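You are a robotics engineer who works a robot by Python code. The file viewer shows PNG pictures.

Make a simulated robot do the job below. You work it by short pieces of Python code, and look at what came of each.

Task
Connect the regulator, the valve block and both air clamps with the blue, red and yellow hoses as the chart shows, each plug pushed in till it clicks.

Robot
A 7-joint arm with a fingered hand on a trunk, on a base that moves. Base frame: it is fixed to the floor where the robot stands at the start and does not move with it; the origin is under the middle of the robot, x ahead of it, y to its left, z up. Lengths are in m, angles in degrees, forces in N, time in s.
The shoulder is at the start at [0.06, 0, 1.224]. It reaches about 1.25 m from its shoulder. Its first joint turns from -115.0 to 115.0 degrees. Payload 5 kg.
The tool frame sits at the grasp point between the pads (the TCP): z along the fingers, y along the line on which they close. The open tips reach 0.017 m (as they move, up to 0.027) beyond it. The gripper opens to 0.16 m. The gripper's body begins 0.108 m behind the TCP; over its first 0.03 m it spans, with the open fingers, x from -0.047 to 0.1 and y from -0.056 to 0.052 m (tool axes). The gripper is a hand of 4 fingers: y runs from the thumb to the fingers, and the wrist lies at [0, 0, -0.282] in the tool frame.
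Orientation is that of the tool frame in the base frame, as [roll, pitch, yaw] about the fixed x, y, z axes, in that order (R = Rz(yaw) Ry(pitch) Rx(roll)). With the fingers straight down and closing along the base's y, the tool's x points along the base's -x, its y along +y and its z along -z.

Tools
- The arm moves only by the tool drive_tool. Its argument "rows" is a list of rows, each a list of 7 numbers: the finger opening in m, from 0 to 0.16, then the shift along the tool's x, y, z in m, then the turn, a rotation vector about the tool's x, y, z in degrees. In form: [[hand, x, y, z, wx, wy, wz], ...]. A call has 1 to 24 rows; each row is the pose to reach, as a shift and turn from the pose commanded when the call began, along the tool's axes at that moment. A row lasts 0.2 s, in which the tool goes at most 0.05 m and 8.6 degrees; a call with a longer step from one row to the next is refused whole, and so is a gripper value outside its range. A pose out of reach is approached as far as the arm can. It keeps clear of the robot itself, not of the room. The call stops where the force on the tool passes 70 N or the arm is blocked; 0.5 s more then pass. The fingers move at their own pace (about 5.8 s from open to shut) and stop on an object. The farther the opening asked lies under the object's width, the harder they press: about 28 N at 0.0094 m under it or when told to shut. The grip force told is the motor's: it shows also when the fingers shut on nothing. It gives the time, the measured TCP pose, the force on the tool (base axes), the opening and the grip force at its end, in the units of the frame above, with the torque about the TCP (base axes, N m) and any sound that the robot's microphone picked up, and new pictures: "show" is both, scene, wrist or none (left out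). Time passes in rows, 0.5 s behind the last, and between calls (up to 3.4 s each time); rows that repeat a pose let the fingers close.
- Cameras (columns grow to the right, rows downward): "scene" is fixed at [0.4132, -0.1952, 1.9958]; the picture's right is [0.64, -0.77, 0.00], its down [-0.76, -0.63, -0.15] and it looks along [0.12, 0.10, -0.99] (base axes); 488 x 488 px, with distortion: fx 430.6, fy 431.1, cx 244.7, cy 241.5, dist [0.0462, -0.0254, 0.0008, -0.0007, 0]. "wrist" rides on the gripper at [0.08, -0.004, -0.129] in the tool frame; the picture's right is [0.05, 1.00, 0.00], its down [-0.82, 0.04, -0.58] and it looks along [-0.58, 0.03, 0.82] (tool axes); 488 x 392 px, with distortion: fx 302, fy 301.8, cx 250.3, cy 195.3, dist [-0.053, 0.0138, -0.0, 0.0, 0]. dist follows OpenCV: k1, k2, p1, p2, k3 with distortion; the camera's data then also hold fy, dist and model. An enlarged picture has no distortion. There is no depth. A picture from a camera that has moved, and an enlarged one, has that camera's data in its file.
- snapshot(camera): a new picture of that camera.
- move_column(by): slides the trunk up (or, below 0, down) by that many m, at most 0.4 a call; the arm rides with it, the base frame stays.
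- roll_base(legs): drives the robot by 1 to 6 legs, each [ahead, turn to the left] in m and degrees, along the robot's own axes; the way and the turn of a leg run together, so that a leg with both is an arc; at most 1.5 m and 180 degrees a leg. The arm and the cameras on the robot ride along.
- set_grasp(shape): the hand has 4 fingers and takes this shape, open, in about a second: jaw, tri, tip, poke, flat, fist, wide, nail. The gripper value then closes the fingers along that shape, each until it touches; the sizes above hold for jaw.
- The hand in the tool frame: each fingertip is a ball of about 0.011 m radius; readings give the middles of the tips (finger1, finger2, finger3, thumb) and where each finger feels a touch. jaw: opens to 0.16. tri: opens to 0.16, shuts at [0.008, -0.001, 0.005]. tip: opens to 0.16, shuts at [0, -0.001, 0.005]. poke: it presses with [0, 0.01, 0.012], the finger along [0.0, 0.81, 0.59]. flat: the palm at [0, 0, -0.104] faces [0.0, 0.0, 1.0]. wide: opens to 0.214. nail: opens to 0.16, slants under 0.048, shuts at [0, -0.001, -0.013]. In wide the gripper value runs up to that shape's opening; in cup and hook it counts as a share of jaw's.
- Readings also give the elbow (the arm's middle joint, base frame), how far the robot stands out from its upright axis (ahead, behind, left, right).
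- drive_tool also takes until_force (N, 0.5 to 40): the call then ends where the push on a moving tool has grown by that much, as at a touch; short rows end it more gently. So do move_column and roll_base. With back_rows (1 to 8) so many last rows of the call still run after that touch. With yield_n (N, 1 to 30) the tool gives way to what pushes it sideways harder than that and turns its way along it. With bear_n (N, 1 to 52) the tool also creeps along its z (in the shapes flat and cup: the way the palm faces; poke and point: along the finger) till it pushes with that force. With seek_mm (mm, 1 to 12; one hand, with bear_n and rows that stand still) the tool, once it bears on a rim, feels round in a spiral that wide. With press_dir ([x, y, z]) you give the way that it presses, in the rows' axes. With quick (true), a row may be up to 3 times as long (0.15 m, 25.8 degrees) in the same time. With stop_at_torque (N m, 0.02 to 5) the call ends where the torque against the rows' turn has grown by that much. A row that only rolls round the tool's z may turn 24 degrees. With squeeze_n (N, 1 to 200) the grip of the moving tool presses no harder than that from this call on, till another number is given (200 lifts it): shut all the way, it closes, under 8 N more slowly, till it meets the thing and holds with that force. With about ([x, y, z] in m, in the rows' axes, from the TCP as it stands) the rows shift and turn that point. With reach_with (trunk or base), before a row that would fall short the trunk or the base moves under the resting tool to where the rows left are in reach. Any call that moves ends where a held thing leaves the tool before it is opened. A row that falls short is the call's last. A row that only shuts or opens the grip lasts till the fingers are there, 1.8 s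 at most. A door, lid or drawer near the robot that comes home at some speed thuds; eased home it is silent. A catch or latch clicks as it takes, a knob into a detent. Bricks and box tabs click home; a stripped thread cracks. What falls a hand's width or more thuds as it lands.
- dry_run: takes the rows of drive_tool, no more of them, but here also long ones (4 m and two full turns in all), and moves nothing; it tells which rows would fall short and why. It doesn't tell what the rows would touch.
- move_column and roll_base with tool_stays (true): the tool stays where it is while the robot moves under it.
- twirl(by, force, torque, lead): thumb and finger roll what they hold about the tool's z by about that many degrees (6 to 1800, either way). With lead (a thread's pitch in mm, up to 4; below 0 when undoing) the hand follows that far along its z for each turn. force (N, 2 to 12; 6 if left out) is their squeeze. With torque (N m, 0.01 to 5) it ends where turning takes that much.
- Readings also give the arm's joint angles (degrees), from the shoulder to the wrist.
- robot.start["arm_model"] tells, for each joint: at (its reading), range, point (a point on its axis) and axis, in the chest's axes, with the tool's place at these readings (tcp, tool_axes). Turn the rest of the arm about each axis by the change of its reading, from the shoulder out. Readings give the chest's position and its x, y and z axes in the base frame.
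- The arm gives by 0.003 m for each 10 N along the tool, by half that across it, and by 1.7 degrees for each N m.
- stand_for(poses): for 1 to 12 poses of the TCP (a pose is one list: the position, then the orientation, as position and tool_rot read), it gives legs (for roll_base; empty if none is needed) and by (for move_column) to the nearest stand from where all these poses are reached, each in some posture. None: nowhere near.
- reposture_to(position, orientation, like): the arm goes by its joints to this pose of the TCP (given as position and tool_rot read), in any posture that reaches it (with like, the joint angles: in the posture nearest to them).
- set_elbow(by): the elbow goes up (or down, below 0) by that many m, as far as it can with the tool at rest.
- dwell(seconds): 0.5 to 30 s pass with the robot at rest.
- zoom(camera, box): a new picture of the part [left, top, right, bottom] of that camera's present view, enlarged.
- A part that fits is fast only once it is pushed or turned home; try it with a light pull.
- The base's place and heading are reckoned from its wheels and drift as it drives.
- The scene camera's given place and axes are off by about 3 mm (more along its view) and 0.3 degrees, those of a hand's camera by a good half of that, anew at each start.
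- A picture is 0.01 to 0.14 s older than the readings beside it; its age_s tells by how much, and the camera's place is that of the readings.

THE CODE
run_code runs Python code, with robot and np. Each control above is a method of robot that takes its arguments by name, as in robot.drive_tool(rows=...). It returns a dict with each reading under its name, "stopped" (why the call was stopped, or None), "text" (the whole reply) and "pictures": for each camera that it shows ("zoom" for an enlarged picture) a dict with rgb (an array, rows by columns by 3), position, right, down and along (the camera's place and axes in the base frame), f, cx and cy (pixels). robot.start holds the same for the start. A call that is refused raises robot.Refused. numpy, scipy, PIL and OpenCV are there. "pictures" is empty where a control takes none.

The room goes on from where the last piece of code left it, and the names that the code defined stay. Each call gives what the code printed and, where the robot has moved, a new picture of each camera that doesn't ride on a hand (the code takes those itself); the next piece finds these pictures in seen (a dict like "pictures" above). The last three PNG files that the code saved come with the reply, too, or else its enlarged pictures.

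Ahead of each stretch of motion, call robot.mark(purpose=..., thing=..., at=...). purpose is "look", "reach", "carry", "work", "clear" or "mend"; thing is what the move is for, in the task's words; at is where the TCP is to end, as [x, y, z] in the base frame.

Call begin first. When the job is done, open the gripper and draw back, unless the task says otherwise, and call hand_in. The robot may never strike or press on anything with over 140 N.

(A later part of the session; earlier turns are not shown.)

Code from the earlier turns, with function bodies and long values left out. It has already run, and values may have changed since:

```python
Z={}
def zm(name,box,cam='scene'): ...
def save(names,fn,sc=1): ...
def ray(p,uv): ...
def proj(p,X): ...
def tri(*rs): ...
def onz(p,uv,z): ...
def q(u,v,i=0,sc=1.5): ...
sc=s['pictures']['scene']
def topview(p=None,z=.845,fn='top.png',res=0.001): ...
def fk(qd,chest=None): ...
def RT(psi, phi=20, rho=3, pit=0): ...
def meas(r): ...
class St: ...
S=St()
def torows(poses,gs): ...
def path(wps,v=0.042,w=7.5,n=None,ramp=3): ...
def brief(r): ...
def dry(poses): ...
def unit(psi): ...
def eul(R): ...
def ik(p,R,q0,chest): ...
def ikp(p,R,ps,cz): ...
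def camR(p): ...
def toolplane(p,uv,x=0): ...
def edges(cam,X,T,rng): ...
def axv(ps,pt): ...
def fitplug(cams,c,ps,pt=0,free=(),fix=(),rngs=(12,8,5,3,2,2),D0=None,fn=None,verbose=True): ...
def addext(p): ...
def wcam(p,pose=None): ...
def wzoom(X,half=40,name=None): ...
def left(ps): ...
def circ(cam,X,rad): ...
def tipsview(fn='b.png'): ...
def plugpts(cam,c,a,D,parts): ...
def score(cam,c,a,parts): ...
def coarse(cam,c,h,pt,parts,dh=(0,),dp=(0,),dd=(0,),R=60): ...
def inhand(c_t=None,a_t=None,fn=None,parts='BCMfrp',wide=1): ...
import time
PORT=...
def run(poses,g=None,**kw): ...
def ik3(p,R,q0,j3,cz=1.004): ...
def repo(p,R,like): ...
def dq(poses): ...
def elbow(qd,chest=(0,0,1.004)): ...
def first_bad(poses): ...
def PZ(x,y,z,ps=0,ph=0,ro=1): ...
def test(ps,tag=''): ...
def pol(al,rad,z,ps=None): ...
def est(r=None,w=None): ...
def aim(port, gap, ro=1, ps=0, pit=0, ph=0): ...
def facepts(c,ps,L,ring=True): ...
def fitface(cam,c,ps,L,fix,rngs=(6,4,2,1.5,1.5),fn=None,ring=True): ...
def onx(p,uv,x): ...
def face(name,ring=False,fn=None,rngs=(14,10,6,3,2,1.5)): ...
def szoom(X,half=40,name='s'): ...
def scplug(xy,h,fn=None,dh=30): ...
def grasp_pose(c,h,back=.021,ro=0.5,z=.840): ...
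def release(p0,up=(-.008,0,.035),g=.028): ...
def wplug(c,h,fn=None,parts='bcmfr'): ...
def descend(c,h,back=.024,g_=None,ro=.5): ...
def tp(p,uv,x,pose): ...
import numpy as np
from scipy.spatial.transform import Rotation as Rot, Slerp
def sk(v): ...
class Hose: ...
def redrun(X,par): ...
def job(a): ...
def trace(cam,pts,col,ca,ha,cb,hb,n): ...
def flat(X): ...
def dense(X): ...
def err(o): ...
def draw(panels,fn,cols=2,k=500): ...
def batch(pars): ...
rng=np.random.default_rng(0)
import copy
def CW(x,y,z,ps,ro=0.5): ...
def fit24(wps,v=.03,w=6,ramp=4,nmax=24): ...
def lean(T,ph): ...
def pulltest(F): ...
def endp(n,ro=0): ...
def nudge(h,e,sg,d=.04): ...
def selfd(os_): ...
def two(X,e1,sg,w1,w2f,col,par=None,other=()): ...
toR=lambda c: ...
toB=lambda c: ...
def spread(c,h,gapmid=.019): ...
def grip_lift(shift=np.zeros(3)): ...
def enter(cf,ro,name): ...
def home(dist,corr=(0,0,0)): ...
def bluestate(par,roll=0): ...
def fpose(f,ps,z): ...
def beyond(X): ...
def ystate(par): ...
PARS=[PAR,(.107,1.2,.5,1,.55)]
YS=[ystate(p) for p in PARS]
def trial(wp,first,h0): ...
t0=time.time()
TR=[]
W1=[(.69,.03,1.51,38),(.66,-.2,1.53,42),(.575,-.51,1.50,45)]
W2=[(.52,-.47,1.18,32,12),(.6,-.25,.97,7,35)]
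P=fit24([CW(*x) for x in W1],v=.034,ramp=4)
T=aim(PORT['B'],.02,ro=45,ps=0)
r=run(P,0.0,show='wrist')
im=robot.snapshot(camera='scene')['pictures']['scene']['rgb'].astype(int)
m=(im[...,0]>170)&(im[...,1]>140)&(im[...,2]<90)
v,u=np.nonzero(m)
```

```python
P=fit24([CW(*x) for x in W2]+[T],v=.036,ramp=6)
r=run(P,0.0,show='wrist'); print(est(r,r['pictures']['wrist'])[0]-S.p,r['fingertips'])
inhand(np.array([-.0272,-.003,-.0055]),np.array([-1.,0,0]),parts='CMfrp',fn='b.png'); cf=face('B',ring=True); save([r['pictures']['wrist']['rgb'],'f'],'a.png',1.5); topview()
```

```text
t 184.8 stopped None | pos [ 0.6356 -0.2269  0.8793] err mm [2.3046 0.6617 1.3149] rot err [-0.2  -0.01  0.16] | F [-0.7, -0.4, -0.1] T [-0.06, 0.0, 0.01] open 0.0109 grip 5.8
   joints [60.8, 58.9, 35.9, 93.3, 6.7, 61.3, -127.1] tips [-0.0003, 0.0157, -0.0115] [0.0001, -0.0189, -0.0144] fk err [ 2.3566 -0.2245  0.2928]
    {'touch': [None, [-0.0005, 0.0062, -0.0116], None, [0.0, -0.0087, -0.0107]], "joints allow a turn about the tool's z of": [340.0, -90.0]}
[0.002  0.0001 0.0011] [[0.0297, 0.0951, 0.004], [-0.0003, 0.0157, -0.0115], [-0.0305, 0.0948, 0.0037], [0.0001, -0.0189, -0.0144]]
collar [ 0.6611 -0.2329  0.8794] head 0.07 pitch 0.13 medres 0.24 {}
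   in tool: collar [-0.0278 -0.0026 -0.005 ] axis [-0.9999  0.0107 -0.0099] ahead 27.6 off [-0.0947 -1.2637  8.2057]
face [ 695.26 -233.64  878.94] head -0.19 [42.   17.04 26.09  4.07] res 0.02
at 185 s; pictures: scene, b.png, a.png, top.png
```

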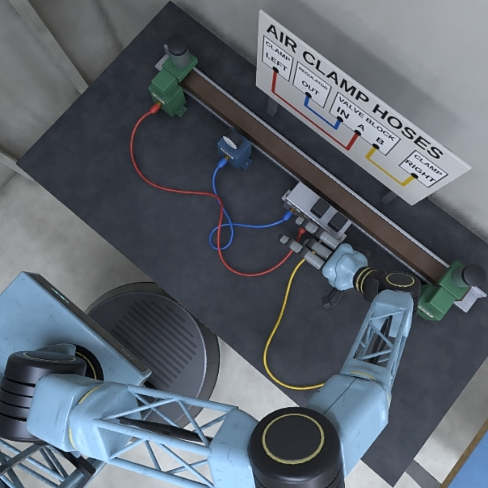

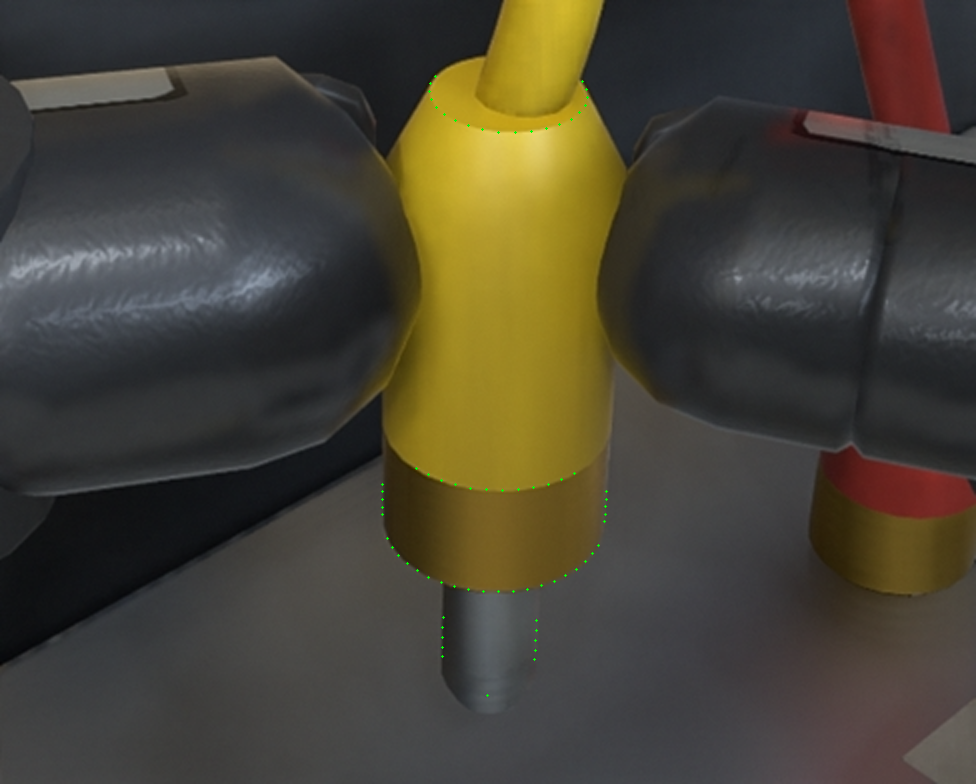

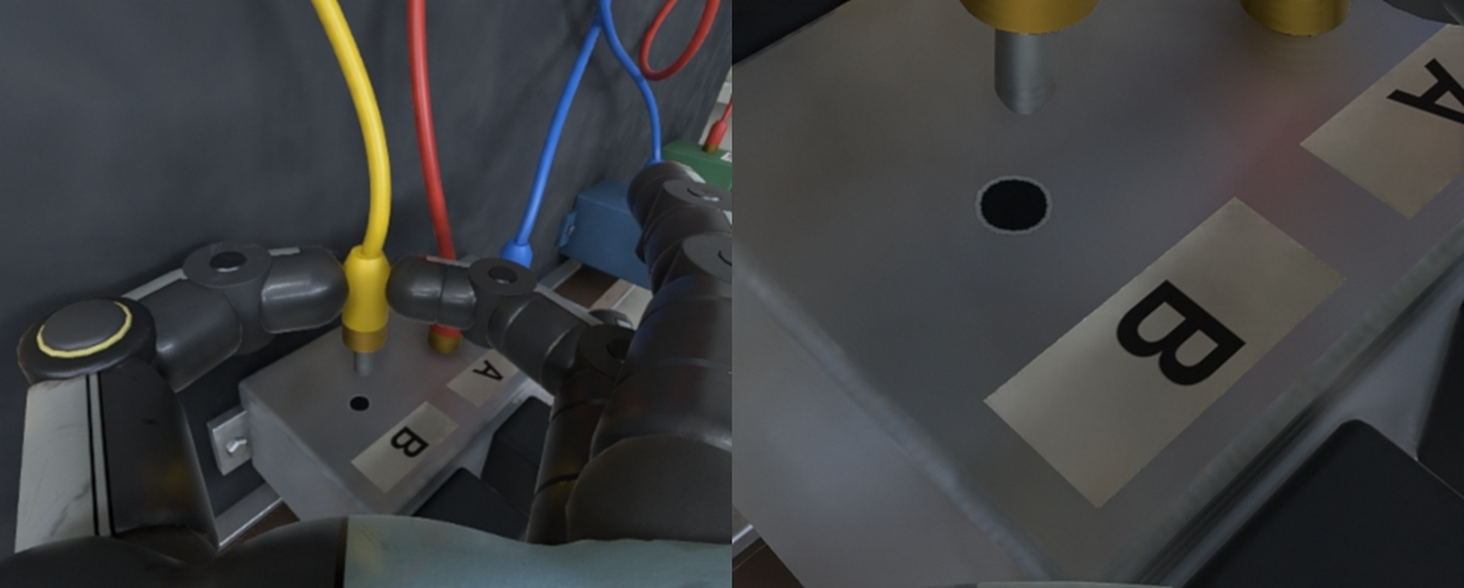

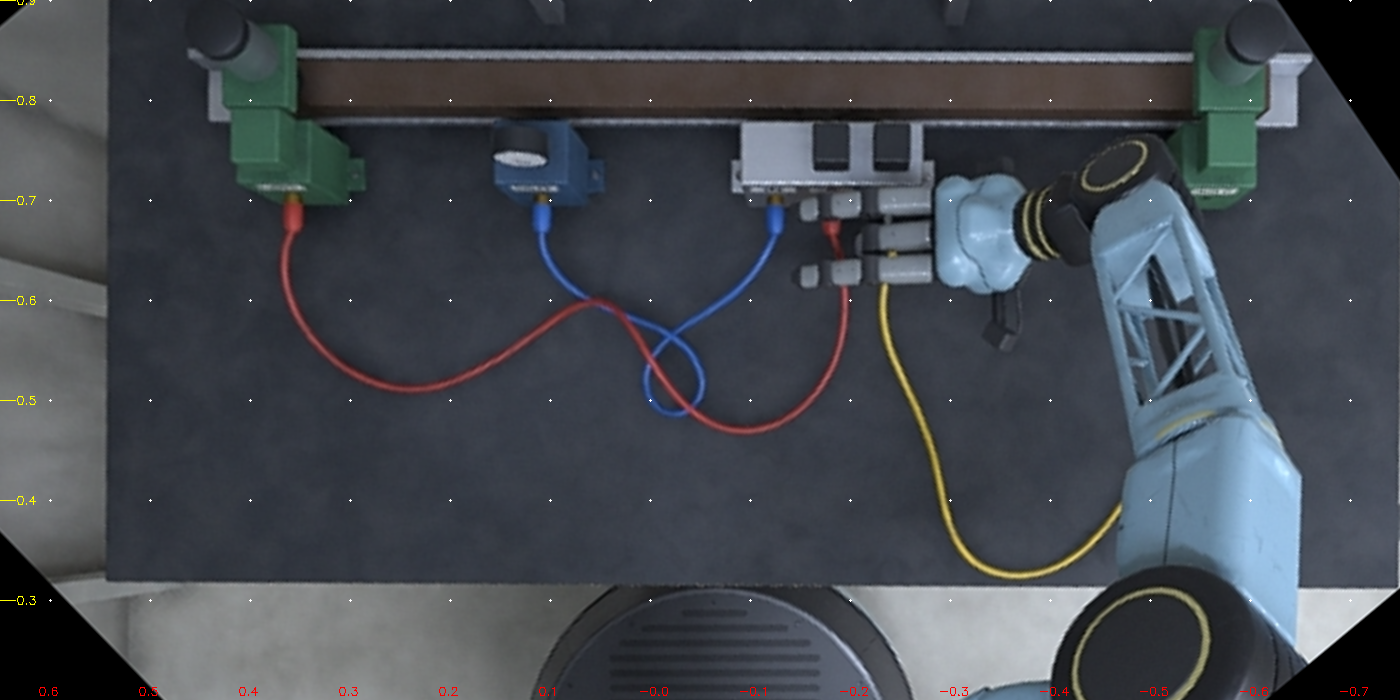

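```python
PORT['B']=cf
def lean2(T,ph,th):
    p,R=T; piv=np.array([0,-.0025,-.011]); R2=R@Rot.from_euler('zy',[-th,-ph],degrees=True).as_matrix()
    return p+R@piv-R2@piv,R2
robot.mark(purpose='work',thing='push the yellow plug into port B',at=list(map(float,aim(cf,-.017,ro=45)[0])))
P=[lean2(aim(cf,g_,ro=45,ps=-.15),ph,th) for g_,ph,th in((.014,0,0),(.010,0,0),(.006,0,0),(.002,0,0),(-.001,0,0),(-.0035,0,0),(-.0055,0,0),(-.007,1.5,0),(-.008,3.5,.7),(-.009,5.5,1.8),(-.010,7.5,3.2),(-.011,9,4.5))]
r=run(P,0.0,until_force=6)
c_,h_,p_=inhand(parts='CMfr',fn='a.png',wide=1.4); print('gap',(face('B')-c_)*1e3)
```

```text
t 187.7 stopped None | pos [ 0.6645 -0.2278  0.8782] err mm [1.5511 0.4529 0.5439] rot err [-0.16  0.02  0.43] | F [-3.6, -0.8, -1.2] T [-0.02, 0.01, -0.06] open 0.0109 grip 5.9
   joints [64.4, 59.9, 39.9, 95.5, 8.8, 52.8, -132.3] tips [-0.0003, 0.0157, -0.0115] [-0.0007, -0.0193, -0.0147] fk err [ 1.7608 -0.2164  0.606 ]
    {'touch': [None, [0.0006, 0.0061, -0.011], None, [-0.0003, -0.0096, -0.0112]], "joints allow a turn about the tool's z of": [340.0, -90.0]}
collar [ 0.6889 -0.2338  0.8791] head -1.85 pitch 1.34 medres 0.25 {}
   in tool: collar [-0.0261 -0.0046 -0.0011] axis [-0.9914 -0.0717  0.1094] ahead 26.9 off [ 1.0688 -0.9093  9.0861]
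face [ 697.22 -234.29  879.37] head -0.37 [42.   17.04 26.09  4.07] res 0.01
gap [ 8.3341 -0.471   0.2498]
at 188 s; pictures: scene, a.png
```

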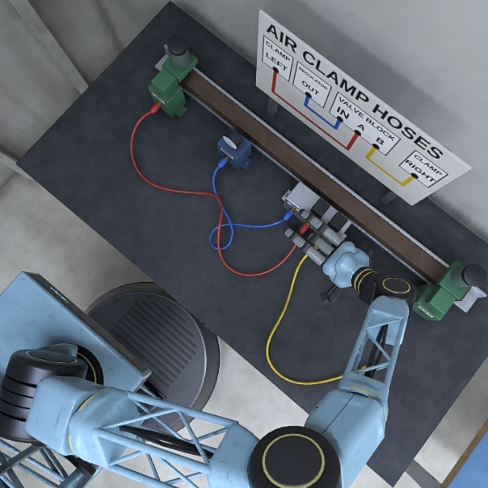

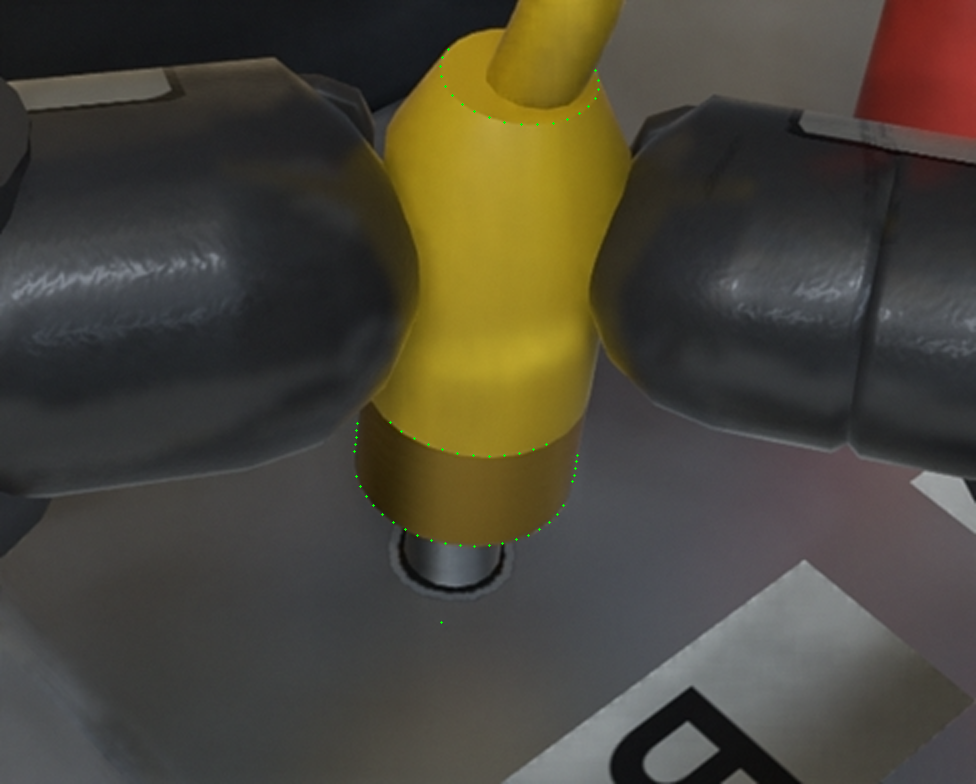

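```python
p1=home(.012,(0,-.0008,.0003)); PORT['B']=S.p+S.R@S.ct; cf=face('B'); print('gap',(cf-PORT['B'])*1e3)
zm('y',[325,325,415,415]); save(['y'],'b.png',1.5)
```

```text
t 190.3 stopped None | pos [ 0.6722 -0.2283  0.88  ] err mm [-2.7489  0.7844  2.0439] rot err [-0.26  0.02  0.22] | F [-11.7, -0.5, 1.1] T [-0.01, -0.09, -0.06] open 0.0085 grip 20.1
   joints [63.7, 60.4, 39.8, 94.1, 8.8, 53.3, -131.8] tips [0.0004, 0.0143, -0.0123] [-0.0002, -0.018, -0.0149] fk err [-1.7395 -1.3942  0.0688]
    {'touch': [None, [0.0012, 0.006, -0.0111], None, [-0.0005, -0.0089, -0.0119]], "joints allow a turn about the tool's z of": [340.0, -90.0], 'heard': 'snap'}
t 191.4 stopped None | pos [ 0.6714 -0.2287  0.8793] err mm [2.9511 0.3673 1.3439] rot err [-0.26  0.02  0.32] | F [4.0, -1.1, 1.3] T [-0.01, 0.1, 0.02] open 0.0084 grip 19.7
   joints [63.8, 60.2, 39.9, 94.4, 8.7, 53.2, -131.9] tips [0.0004, 0.0143, -0.0123] [-0.0002, -0.018, -0.0149] fk err [ 3.9119 -0.1265  2.2905]
    {'mean force': [4.35, -1.14, -0.15], 'touch': [None, [0.0009, 0.006, -0.0114], None, [-0.0001, -0.0089, -0.0113]], "joints allow a turn about the tool's z of": [340.0, -90.0]}
collar [ 0.6947 -0.2342  0.8794] head -1.07 pitch 1.49 medres 0.21 {}
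   in tool: collar [-0.0264 -0.0044 -0.0006] axis [-0.9913 -0.0602  0.1172] ahead 28.0 off [ 1.1939 -0.8223  9.6796]
face [ 694.64 -234.3   879.53] head -0.50 [42.   17.04 26.09  4.07] res 0.01
gap [-0.0692 -0.1391  0.1594]
at 191 s; pictures: scene, a.png, b.png
```

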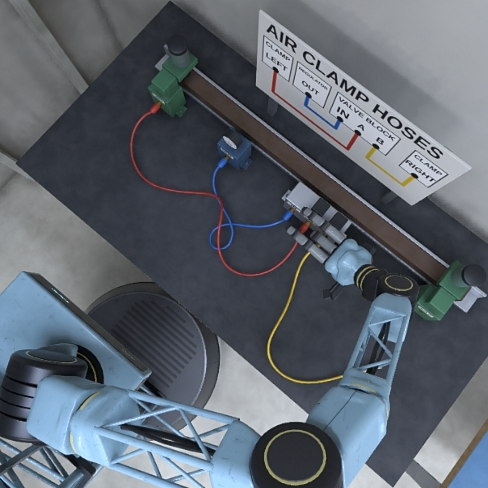

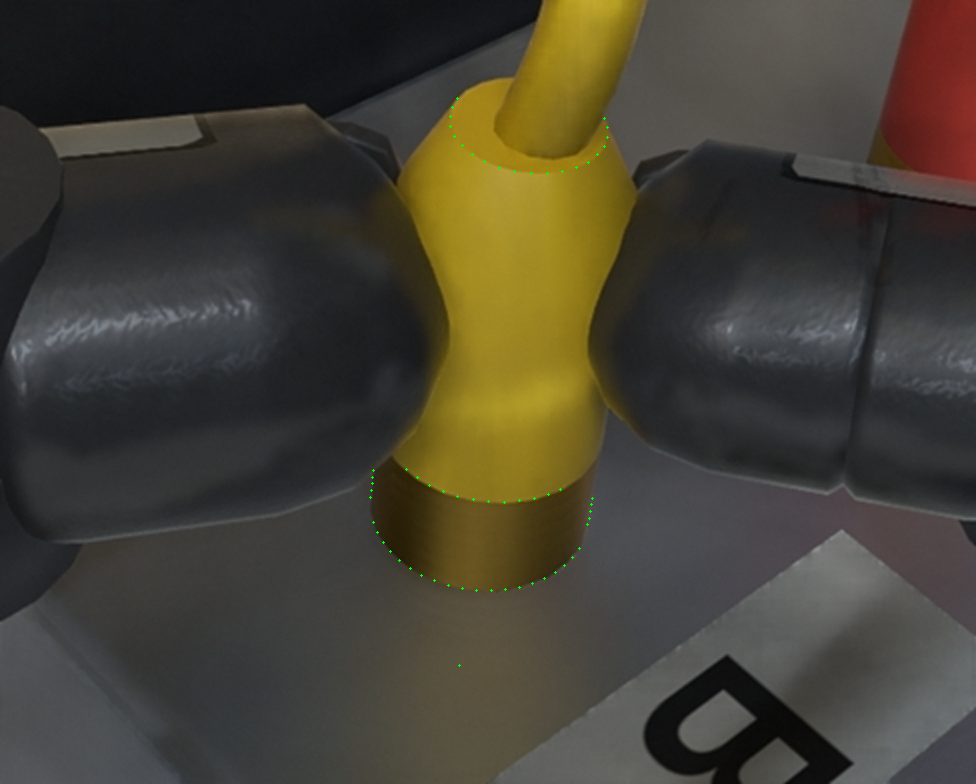

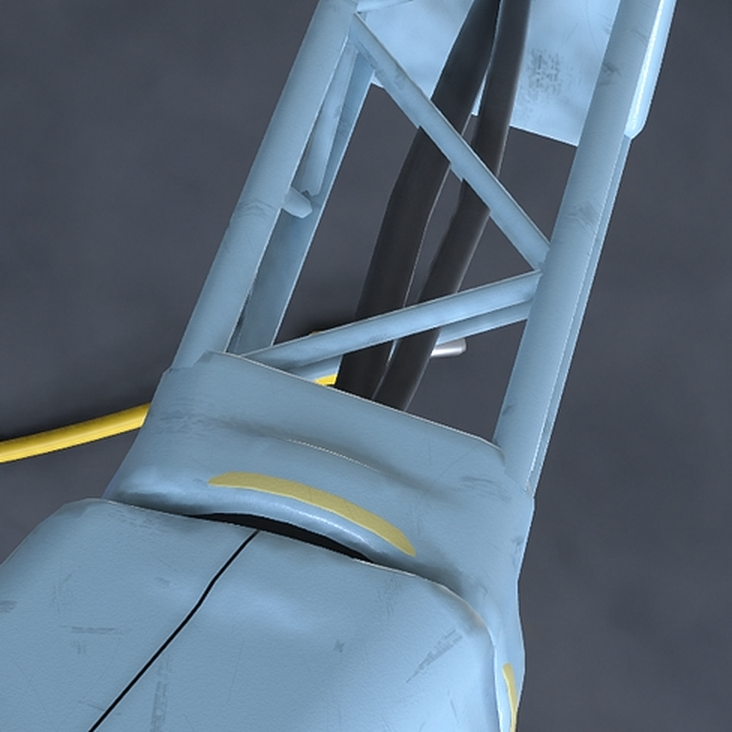

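```python
tip=onz(Z['y'],q(466,347),.848); d=tip-onz(Z['y'],q(322,358),.848); h2=np.degrees(np.arctan2(d[1],d[0])); c2=tip-.017*unit(h2)+[0,.003,0]; print(c2,h2)
robot.mark(purpose='clear',thing='yellow plug in port B',at=list(map(float,p1+[-.02,-.022,.032])))
release(p1,(-.02,-.022,.032),.026)
S.p=S.p+[.0015,0,.001]; S.R=Rot.from_rotvec([-.15,0,.2],degrees=True).as_matrix()@S.R
g,R=grasp_pose(c2,h2,.022)
robot.mark(purpose='reach',thing='second plug of the yellow hose',at=list(map(float,g)))
P=fit24([PZ(.58,-.35,.955,-10,4,26),PZ(.49,-.49,.915,-38,0,4),(g+[0,0,.035],R)],v=.036,w=7,ramp=3)
r=run(P,.026,show='wrist'); d_=est(r,r['pictures']['wrist'])[0]-S.p; print(d_)
c,h,pt=wplug(c2,h2,'a.png')
```

```text
[ 0.5109 -0.5462  0.848 ] -46.35588412557026
t 192.9 stopped None | pos [ 0.6516 -0.2508  0.9093] err mm [ 1.1511  0.2726 -0.6561] rot err [-0.36  0.03  0.1 ] | F [0.4, 1.4, -1.0] T [0.02, 0.02, 0.01] open 0.0254 grip 0.1
   joints [66.8, 57.4, 40.7, 95.4, 8.8, 56.1, -132.3] tips [0.0, 0.0229, -0.0116] [0.0006, -0.0263, -0.0144] fk err [1.631  0.3692 0.9384]
    {"joints allow a turn about the tool's z of": [340.0, -90.0]}
t 196.1 stopped None | pos [ 0.4963 -0.5281  0.8747] err mm [-0.8727  0.7865 -0.3   ] rot err [ 0.28 -0.29  0.16] | F [-0.3, -0.6, -0.7] T [0.02, 0.01, 0.04] open 0.0259 grip 0.1
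   joints [55.6, 43.4, 6.6, 99.6, -6.1, 37.4, -89.7] tips [0.0, 0.0229, -0.0116] [0.0006, -0.0263, -0.0144] fk err [0.3849 0.0751 0.5693]
    {"joints allow a turn about the tool's z of": [310.0, -120.0]}
[-0.0005  0.0005  0.0003]
collar [ 0.5131 -0.5494  0.844 ] head -44.47 pitch -0.36 medres 0.03 {}
at 196 s; pictures: scene, a.png
```

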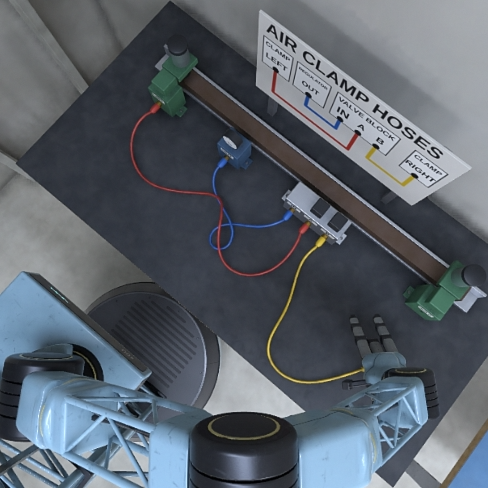

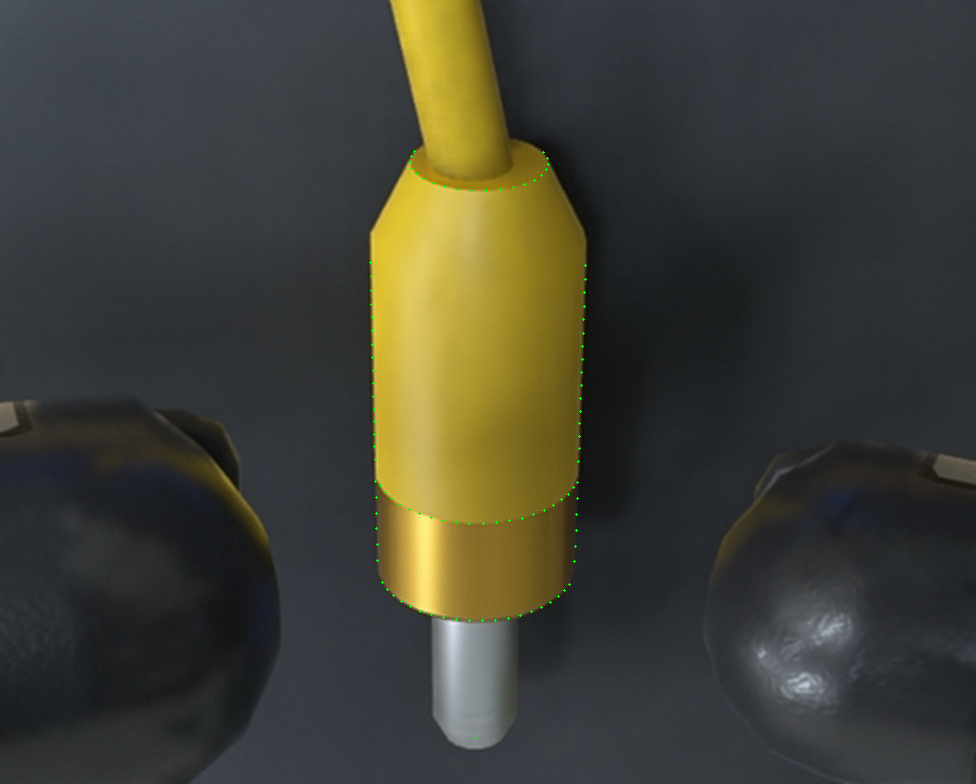

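```python
r=descend(c,h,back=.025,g_=.023); assert S.p[2]<.8425
r=grip_lift(); assert r['opening']>.009
PORT['RIGHT']=np.array([.6955,-.541,.880]); T=aim(PORT['RIGHT'],.02,ro=1,ps=0)
robot.mark(purpose='carry',thing='yellow hose plug to the RIGHT clamp',at=list(map(float,T[0])))
P=path([CW(.517,-.549,.868,-42),CW(.59,-.545,.893,-15),T],v=.022,w=5,ramp=3)
r=run(P,0.0,show='wrist'); print(est(r,r['pictures']['wrist'])[0]-S.p)
inhand(parts='CMfrp',fn='b.png'); cf=face('RIGHT',ring=True); save([r['pictures']['wrist']['rgb'],'f'],'a.png',1.5)
```

```text
t 199.3 stopped stopped in row 13: the force on the tool changed by as much as was asked; the commanded pose now lies on the row's line, as far along as the tool got | pos [ 0.4961 -0.5305  0.8388] err mm [-0.0555 -0.1786 -0.0693] rot err [-0.01  0.    0.01] | F [-0.9, 0.6, 1.4] T [0.0, -0.01, -0.02] open 0.0229 grip 0.1
   joints [55.7, 46.6, 6.6, 99.3, -7.2, 34.6, -90.8] tips [-0.0004, 0.022, -0.0119] [0.0003, -0.024, -0.0136] fk err [0.0555 0.1786 0.0693]
    {'touch': [None, None, None, [-0.0001, -0.024, -0.0015]], "joints allow a turn about the tool's z of": [320.0, -120.0], 'stopped in row 13': "the force on the tool changed by as much as was asked; the commanded pose now lies on the row's line, as far along as the tool got"}
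t 201.2 stopped None | pos [ 0.4977 -0.5284  0.8389] err mm [1.075  2.0223 2.2544] rot err [ 0.86 -0.84 -0.03] | F [1.8, 2.9, 6.4] T [0.46, -0.44, -0.02] open 0.0119 grip 6.7
   joints [56.6, 46.7, 7.5, 99.3, -6.6, 34.7, -91.6] tips [0.0005, 0.016, -0.0124] [0.0001, -0.0189, -0.0153] fk err [0.6044 2.5944 2.0124]
    {'mean force': [1.76, 2.71, 6.36], 'touch': [[0.0301, 0.1138, 0.0014], [0.0002, 0.0064, -0.0116], [-0.031, 0.1123, 0.0019], [-0.0005, -0.0109, -0.0096]], "joints allow a turn about the tool's z of": [320.0, -120.0]}
collar [ 0.5129 -0.551   0.8415] head -45.13 pitch -0.61 medres 0.16 {}
   in tool: collar [-0.026  -0.0032 -0.0049] axis [-0.9999 -0.0116  0.0105] ahead 26.4 off [ 0.1086 -1.458   8.6878]
t 204.4 stopped None | pos [ 0.6327 -0.5362  0.8741] err mm [ 0.1819  1.7976 -0.7938] rot err [-0.1   0.01 -0.06] | F [0.1, 0.6, -0.1] T [0.0, -0.01, 0.02] open 0.0111 grip 5.7
   joints [55.0, 53.2, 18.4, 81.2, -18.2, 48.7, -122.0] tips [0.0005, 0.016, -0.0124] [0.0008, -0.0197, -0.0143] fk err [-0.2822  0.5987  0.5152]
    {'touch': [None, [-0.0001, 0.0077, -0.0109], None, [0.0003, -0.0091, -0.0105]], "joints allow a turn about the tool's z of": [340.0, -70.0]}
[-0.0004  0.0012  0.0002]
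collar [ 0.6584 -0.5406  0.8798] head -0.16 pitch 0.25 medres 0.06 {}
   in tool: collar [-0.0259 -0.0029 -0.0047] axis [-0.9999 -0.0143  0.0062] ahead 26.6 off [ 0.0618 -0.6279  8.4995]
face [ 695.06 -543.06  880.4 ] head 0.19 [42.   17.04 26.09  4.07] res 0.01
at 204 s; pictures: scene, b.png, a.png
```

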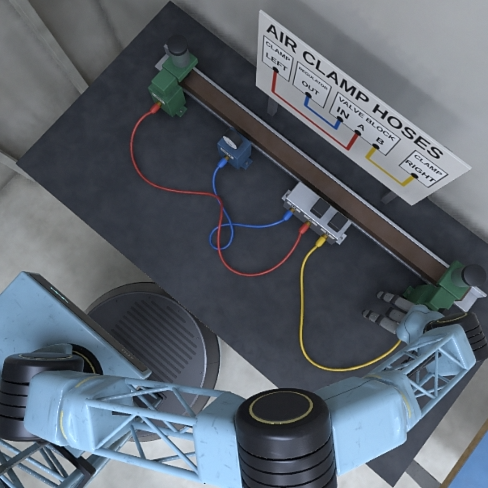

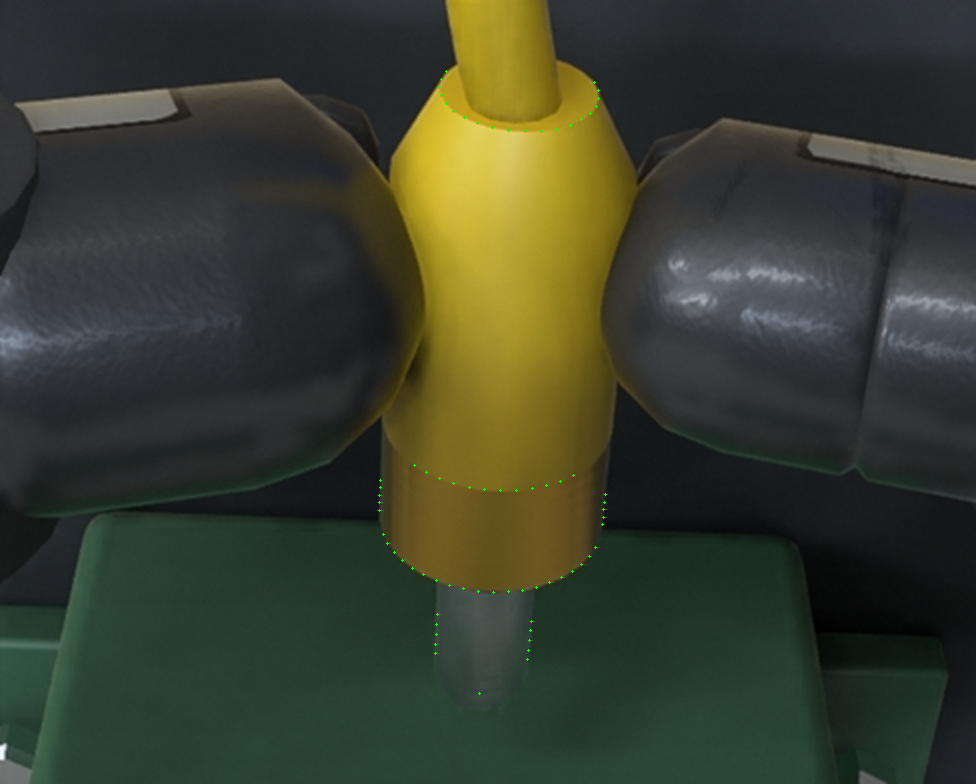

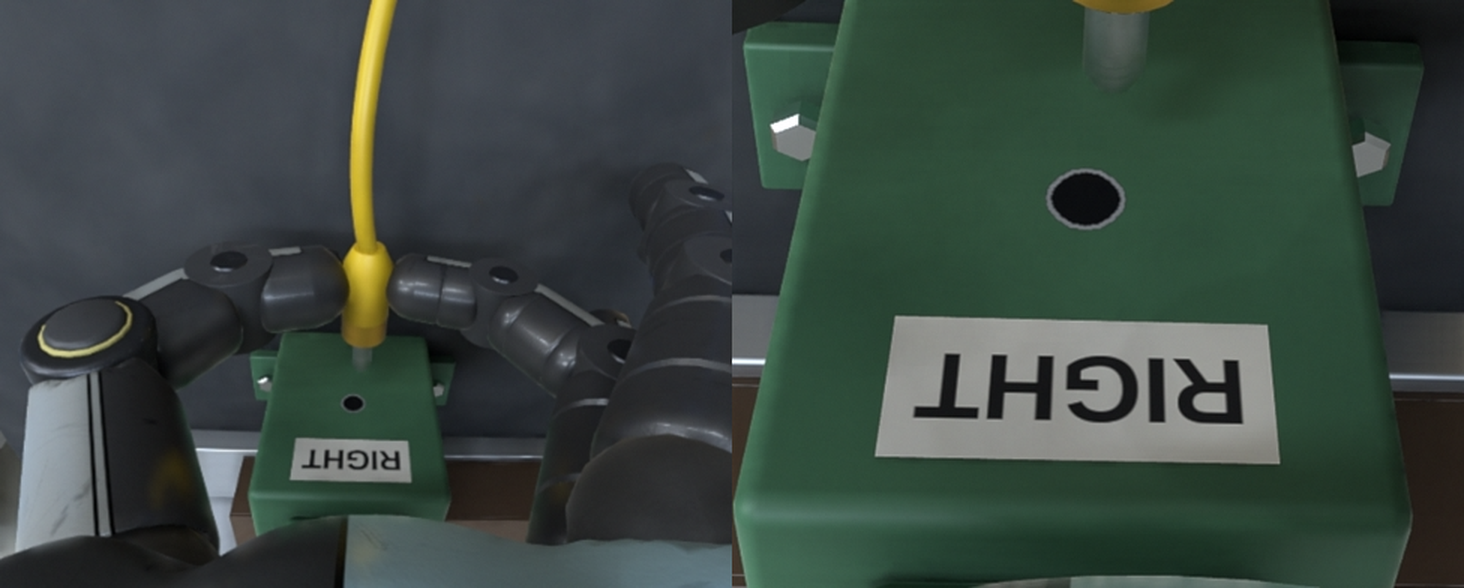

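```python
PORT['RIGHT']=cf
r=enter(cf,1,'yellow plug into the RIGHT clamp')
gap=(face('RIGHT')-(S.p+S.R@S.ct))*1e3; print('gap',gap)
assert not r['stopped'] and gap[0]<12.5 and np.hypot(gap[1],gap[2])<1.2
p1=home(.0135); PORT['RIGHT']=S.p+S.R@S.ct; cf=face('RIGHT'); print('gap',(cf-PORT['RIGHT'])*1e3)
```

```text
t 206.8 stopped None | pos [ 0.6581 -0.5404  0.8743] err mm [-2.5572  0.083  -1.2976] rot err [ 0.01 -0.23 -0.21] | F [-3.5, 0.5, -0.3] T [0.01, 0.0, 0.03] open 0.011 grip 6.2
   joints [53.3, 55.4, 18.4, 76.5, -18.1, 51.2, -121.4] tips [0.0005, 0.016, -0.0124] [0.0008, -0.0197, -0.0143] fk err [-2.3039  0.5799 -0.9572]
    {'touch': [None, [0.0, 0.007, -0.0104], None, [0.001, -0.0092, -0.0111]], "joints allow a turn about the tool's z of": [340.0, -70.0]}
collar [ 0.6861 -0.5427  0.8805] head 0.70 pitch 0.19 medres 0.23 {}
   in tool: collar [-0.0254 -0.0025 -0.0048] axis [-1.     -0.002   0.0031] ahead 26.1 off [ 0.0273 -0.6205  8.502 ]
face [ 697.15 -542.48  880.27] head 0.32 [42.   17.04 26.09  4.07] res 0.02
gap [11.0677  0.2442 -0.2181]
t 209.3 stopped None | pos [ 0.6688 -0.5407  0.8756] err mm [-5.3571 -0.1816  0.0024] rot err [ 0.01 -0.23 -0.31] | F [-10.9, 1.3, -0.1] T [0.0, -0.12, 0.01] open 0.0088 grip 19.4
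   joints [52.6, 56.2, 18.4, 74.6, -18.0, 52.2, -121.2] tips [0.0, 0.0143, -0.0122] [-0.0003, -0.0171, -0.0151] fk err [-5.0248 -0.3392  0.1007]
    {'touch': [None, [-0.0007, 0.0062, -0.011], None, [-0.0005, -0.0078, -0.0123]], "joints allow a turn about the tool's z of": [340.0, -70.0], 'heard': 'snap'}
t 210.3 stopped None | pos [ 0.6698 -0.54    0.8753] err mm [ 1.8352  0.5021 -0.2976] rot err [-0.09 -0.23 -0.21] | F [4.5, -1.7, 1.1] T [0.02, 0.03, -0.02] open 0.0087 grip 19.8
   joints [52.7, 56.0, 18.4, 75.1, -18.0, 51.9, -121.2] tips [0.0, 0.0143, -0.0122] [-0.0003, -0.0171, -0.0151] fk err [-0.0643  0.797   0.0752]
    {'mean force': [4.26, -2.24, 0.32], 'touch': [None, [0.0004, 0.0067, -0.011], None, [-0.0001, -0.0079, -0.0123]], "joints allow a turn about the tool's z of": [340.0, -70.0]}
collar [ 0.6936 -0.5431  0.8804] head -0.51 pitch 0.16 medres 0.15 {}
   in tool: collar [-0.0257 -0.0029 -0.0047] axis [-0.9997 -0.0232  0.0032] ahead 25.6 off [ 0.0499 -0.9161  8.8663]
face [ 694.02 -543.22  880.11] head 0.24 [42.   17.04 26.09  4.07] res 0.23
gap [ 0.374  -0.0875 -0.3016]
at 210 s; pictures: scene, a.png
```

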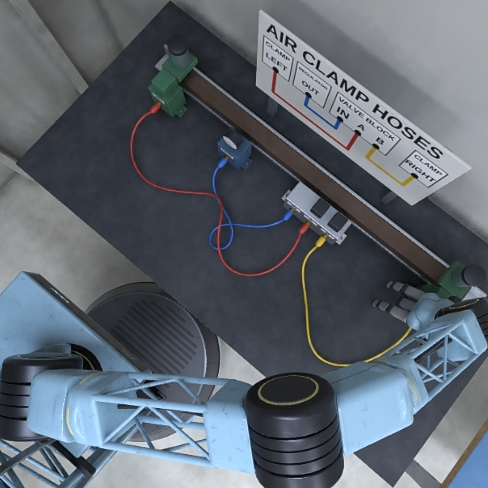

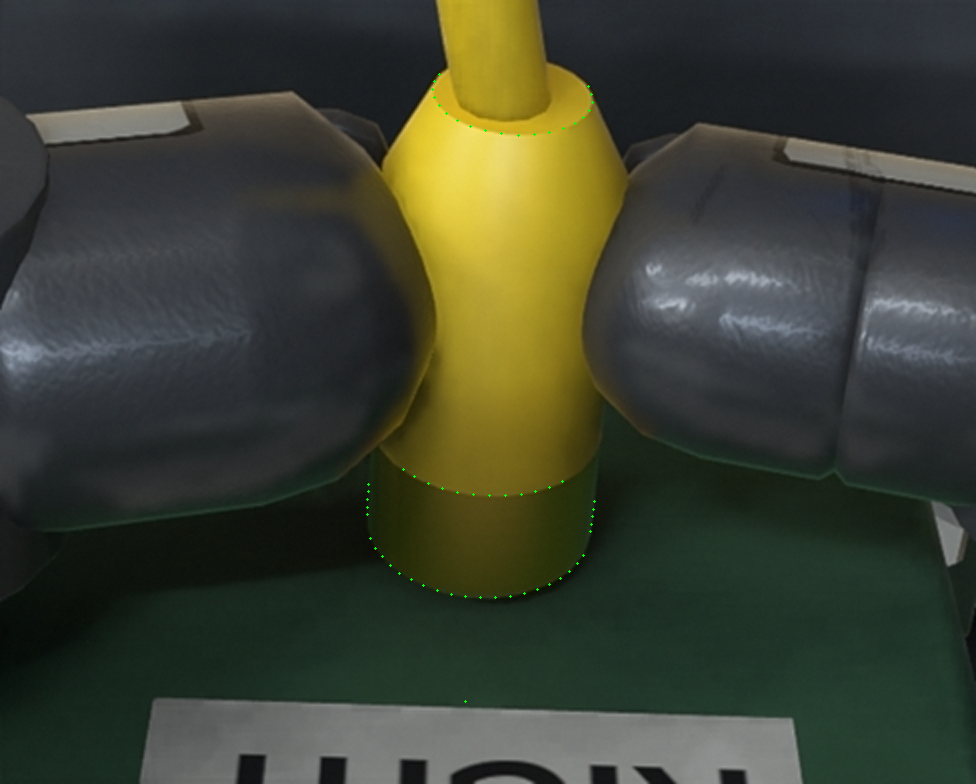

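```python
end=np.array([.42,-.56,1.13])
robot.mark(purpose='clear',thing='yellow plug in the RIGHT clamp',at=list(map(float,end)))
R0=S.R.copy(); keep=S.p.copy(); S.p=p1.copy()
P=[(p1,R0)]*2+path([(p1+[-.008,0,.04],R0),(end,R0)],n=20,ramp=5); S.p=keep
r=run(P,.14)
for n in('LEFT','OUT','A','RIGHT'): szoom(np.array([.68,PORT[n][1],.882]),40,n)
save(['LEFT','OUT'],'a.png',1.4); save(['A','RIGHT'],'b.png',1.4)
```

```text
t 215.1 stopped None | pos [ 0.42   -0.559   1.1301] err mm [0.  1.  0.1] rot err [ 0.2  -0.13 -0.31] | F [0.3, 0.2, -0.7] T [-0.05, -0.01, 0.0] open 0.1396 grip 0.0
   joints [74.5, 25.8, 22.4, 95.1, -9.6, 61.9, -140.0] tips [-0.0002, 0.0802, 0.006] [-0.0005, -0.0826, 0.0046] fk err [-1.2233  2.2697  0.1805]
    {"joints allow a turn about the tool's z of": [360.0, -60.0]}
at 215 s; pictures: scene, a.png, b.png
```

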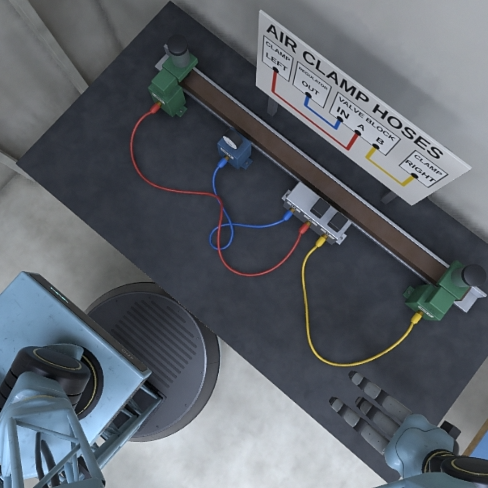

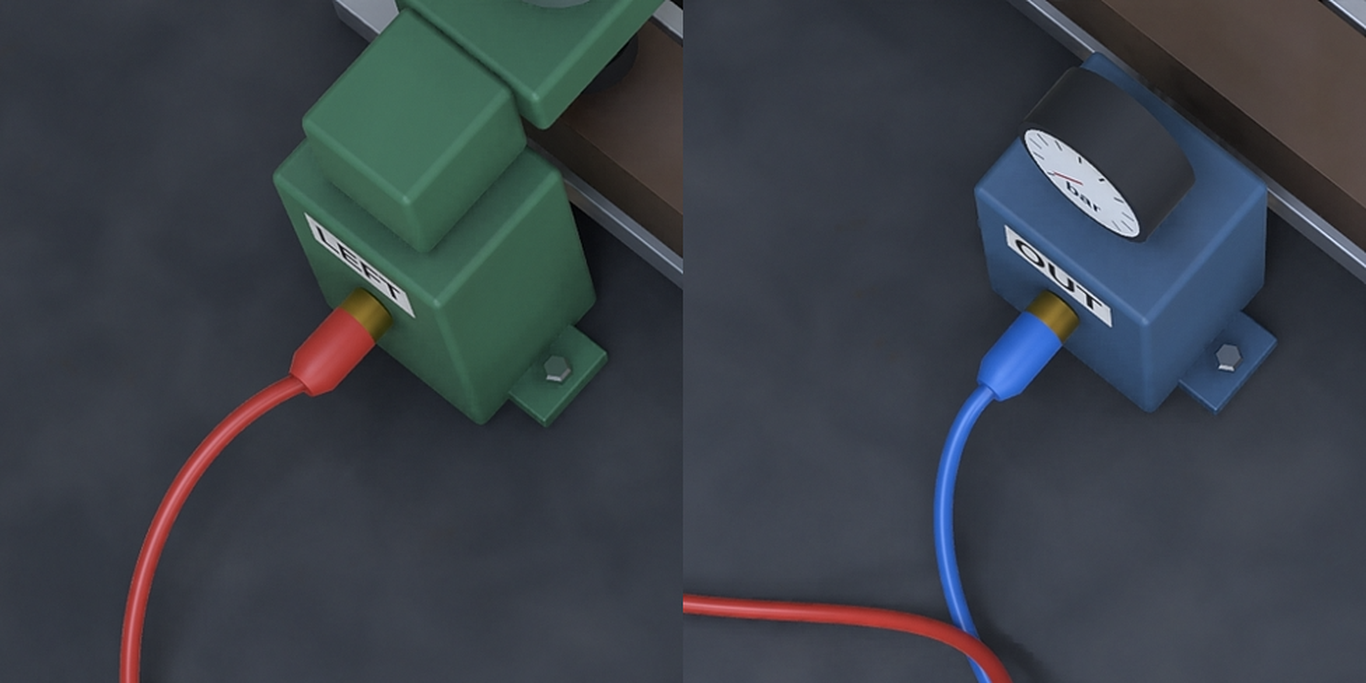

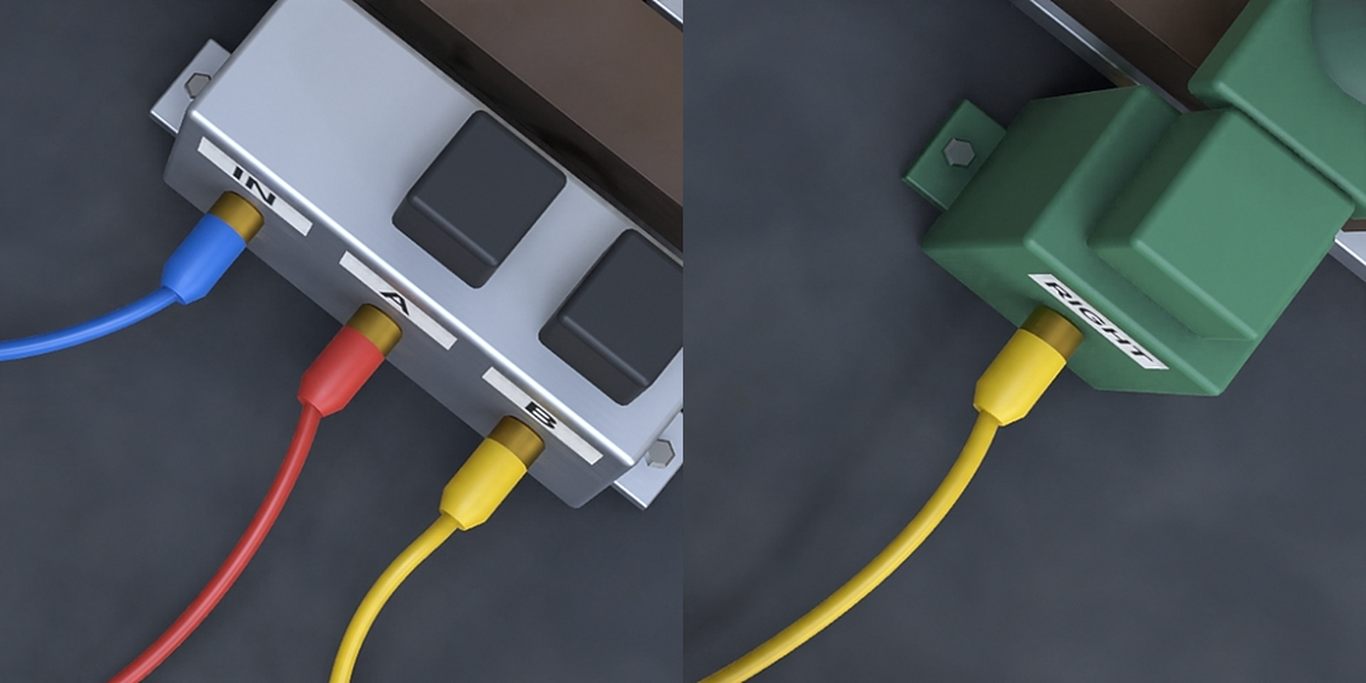

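Request:
hand_in()

```text
Handed in.
```

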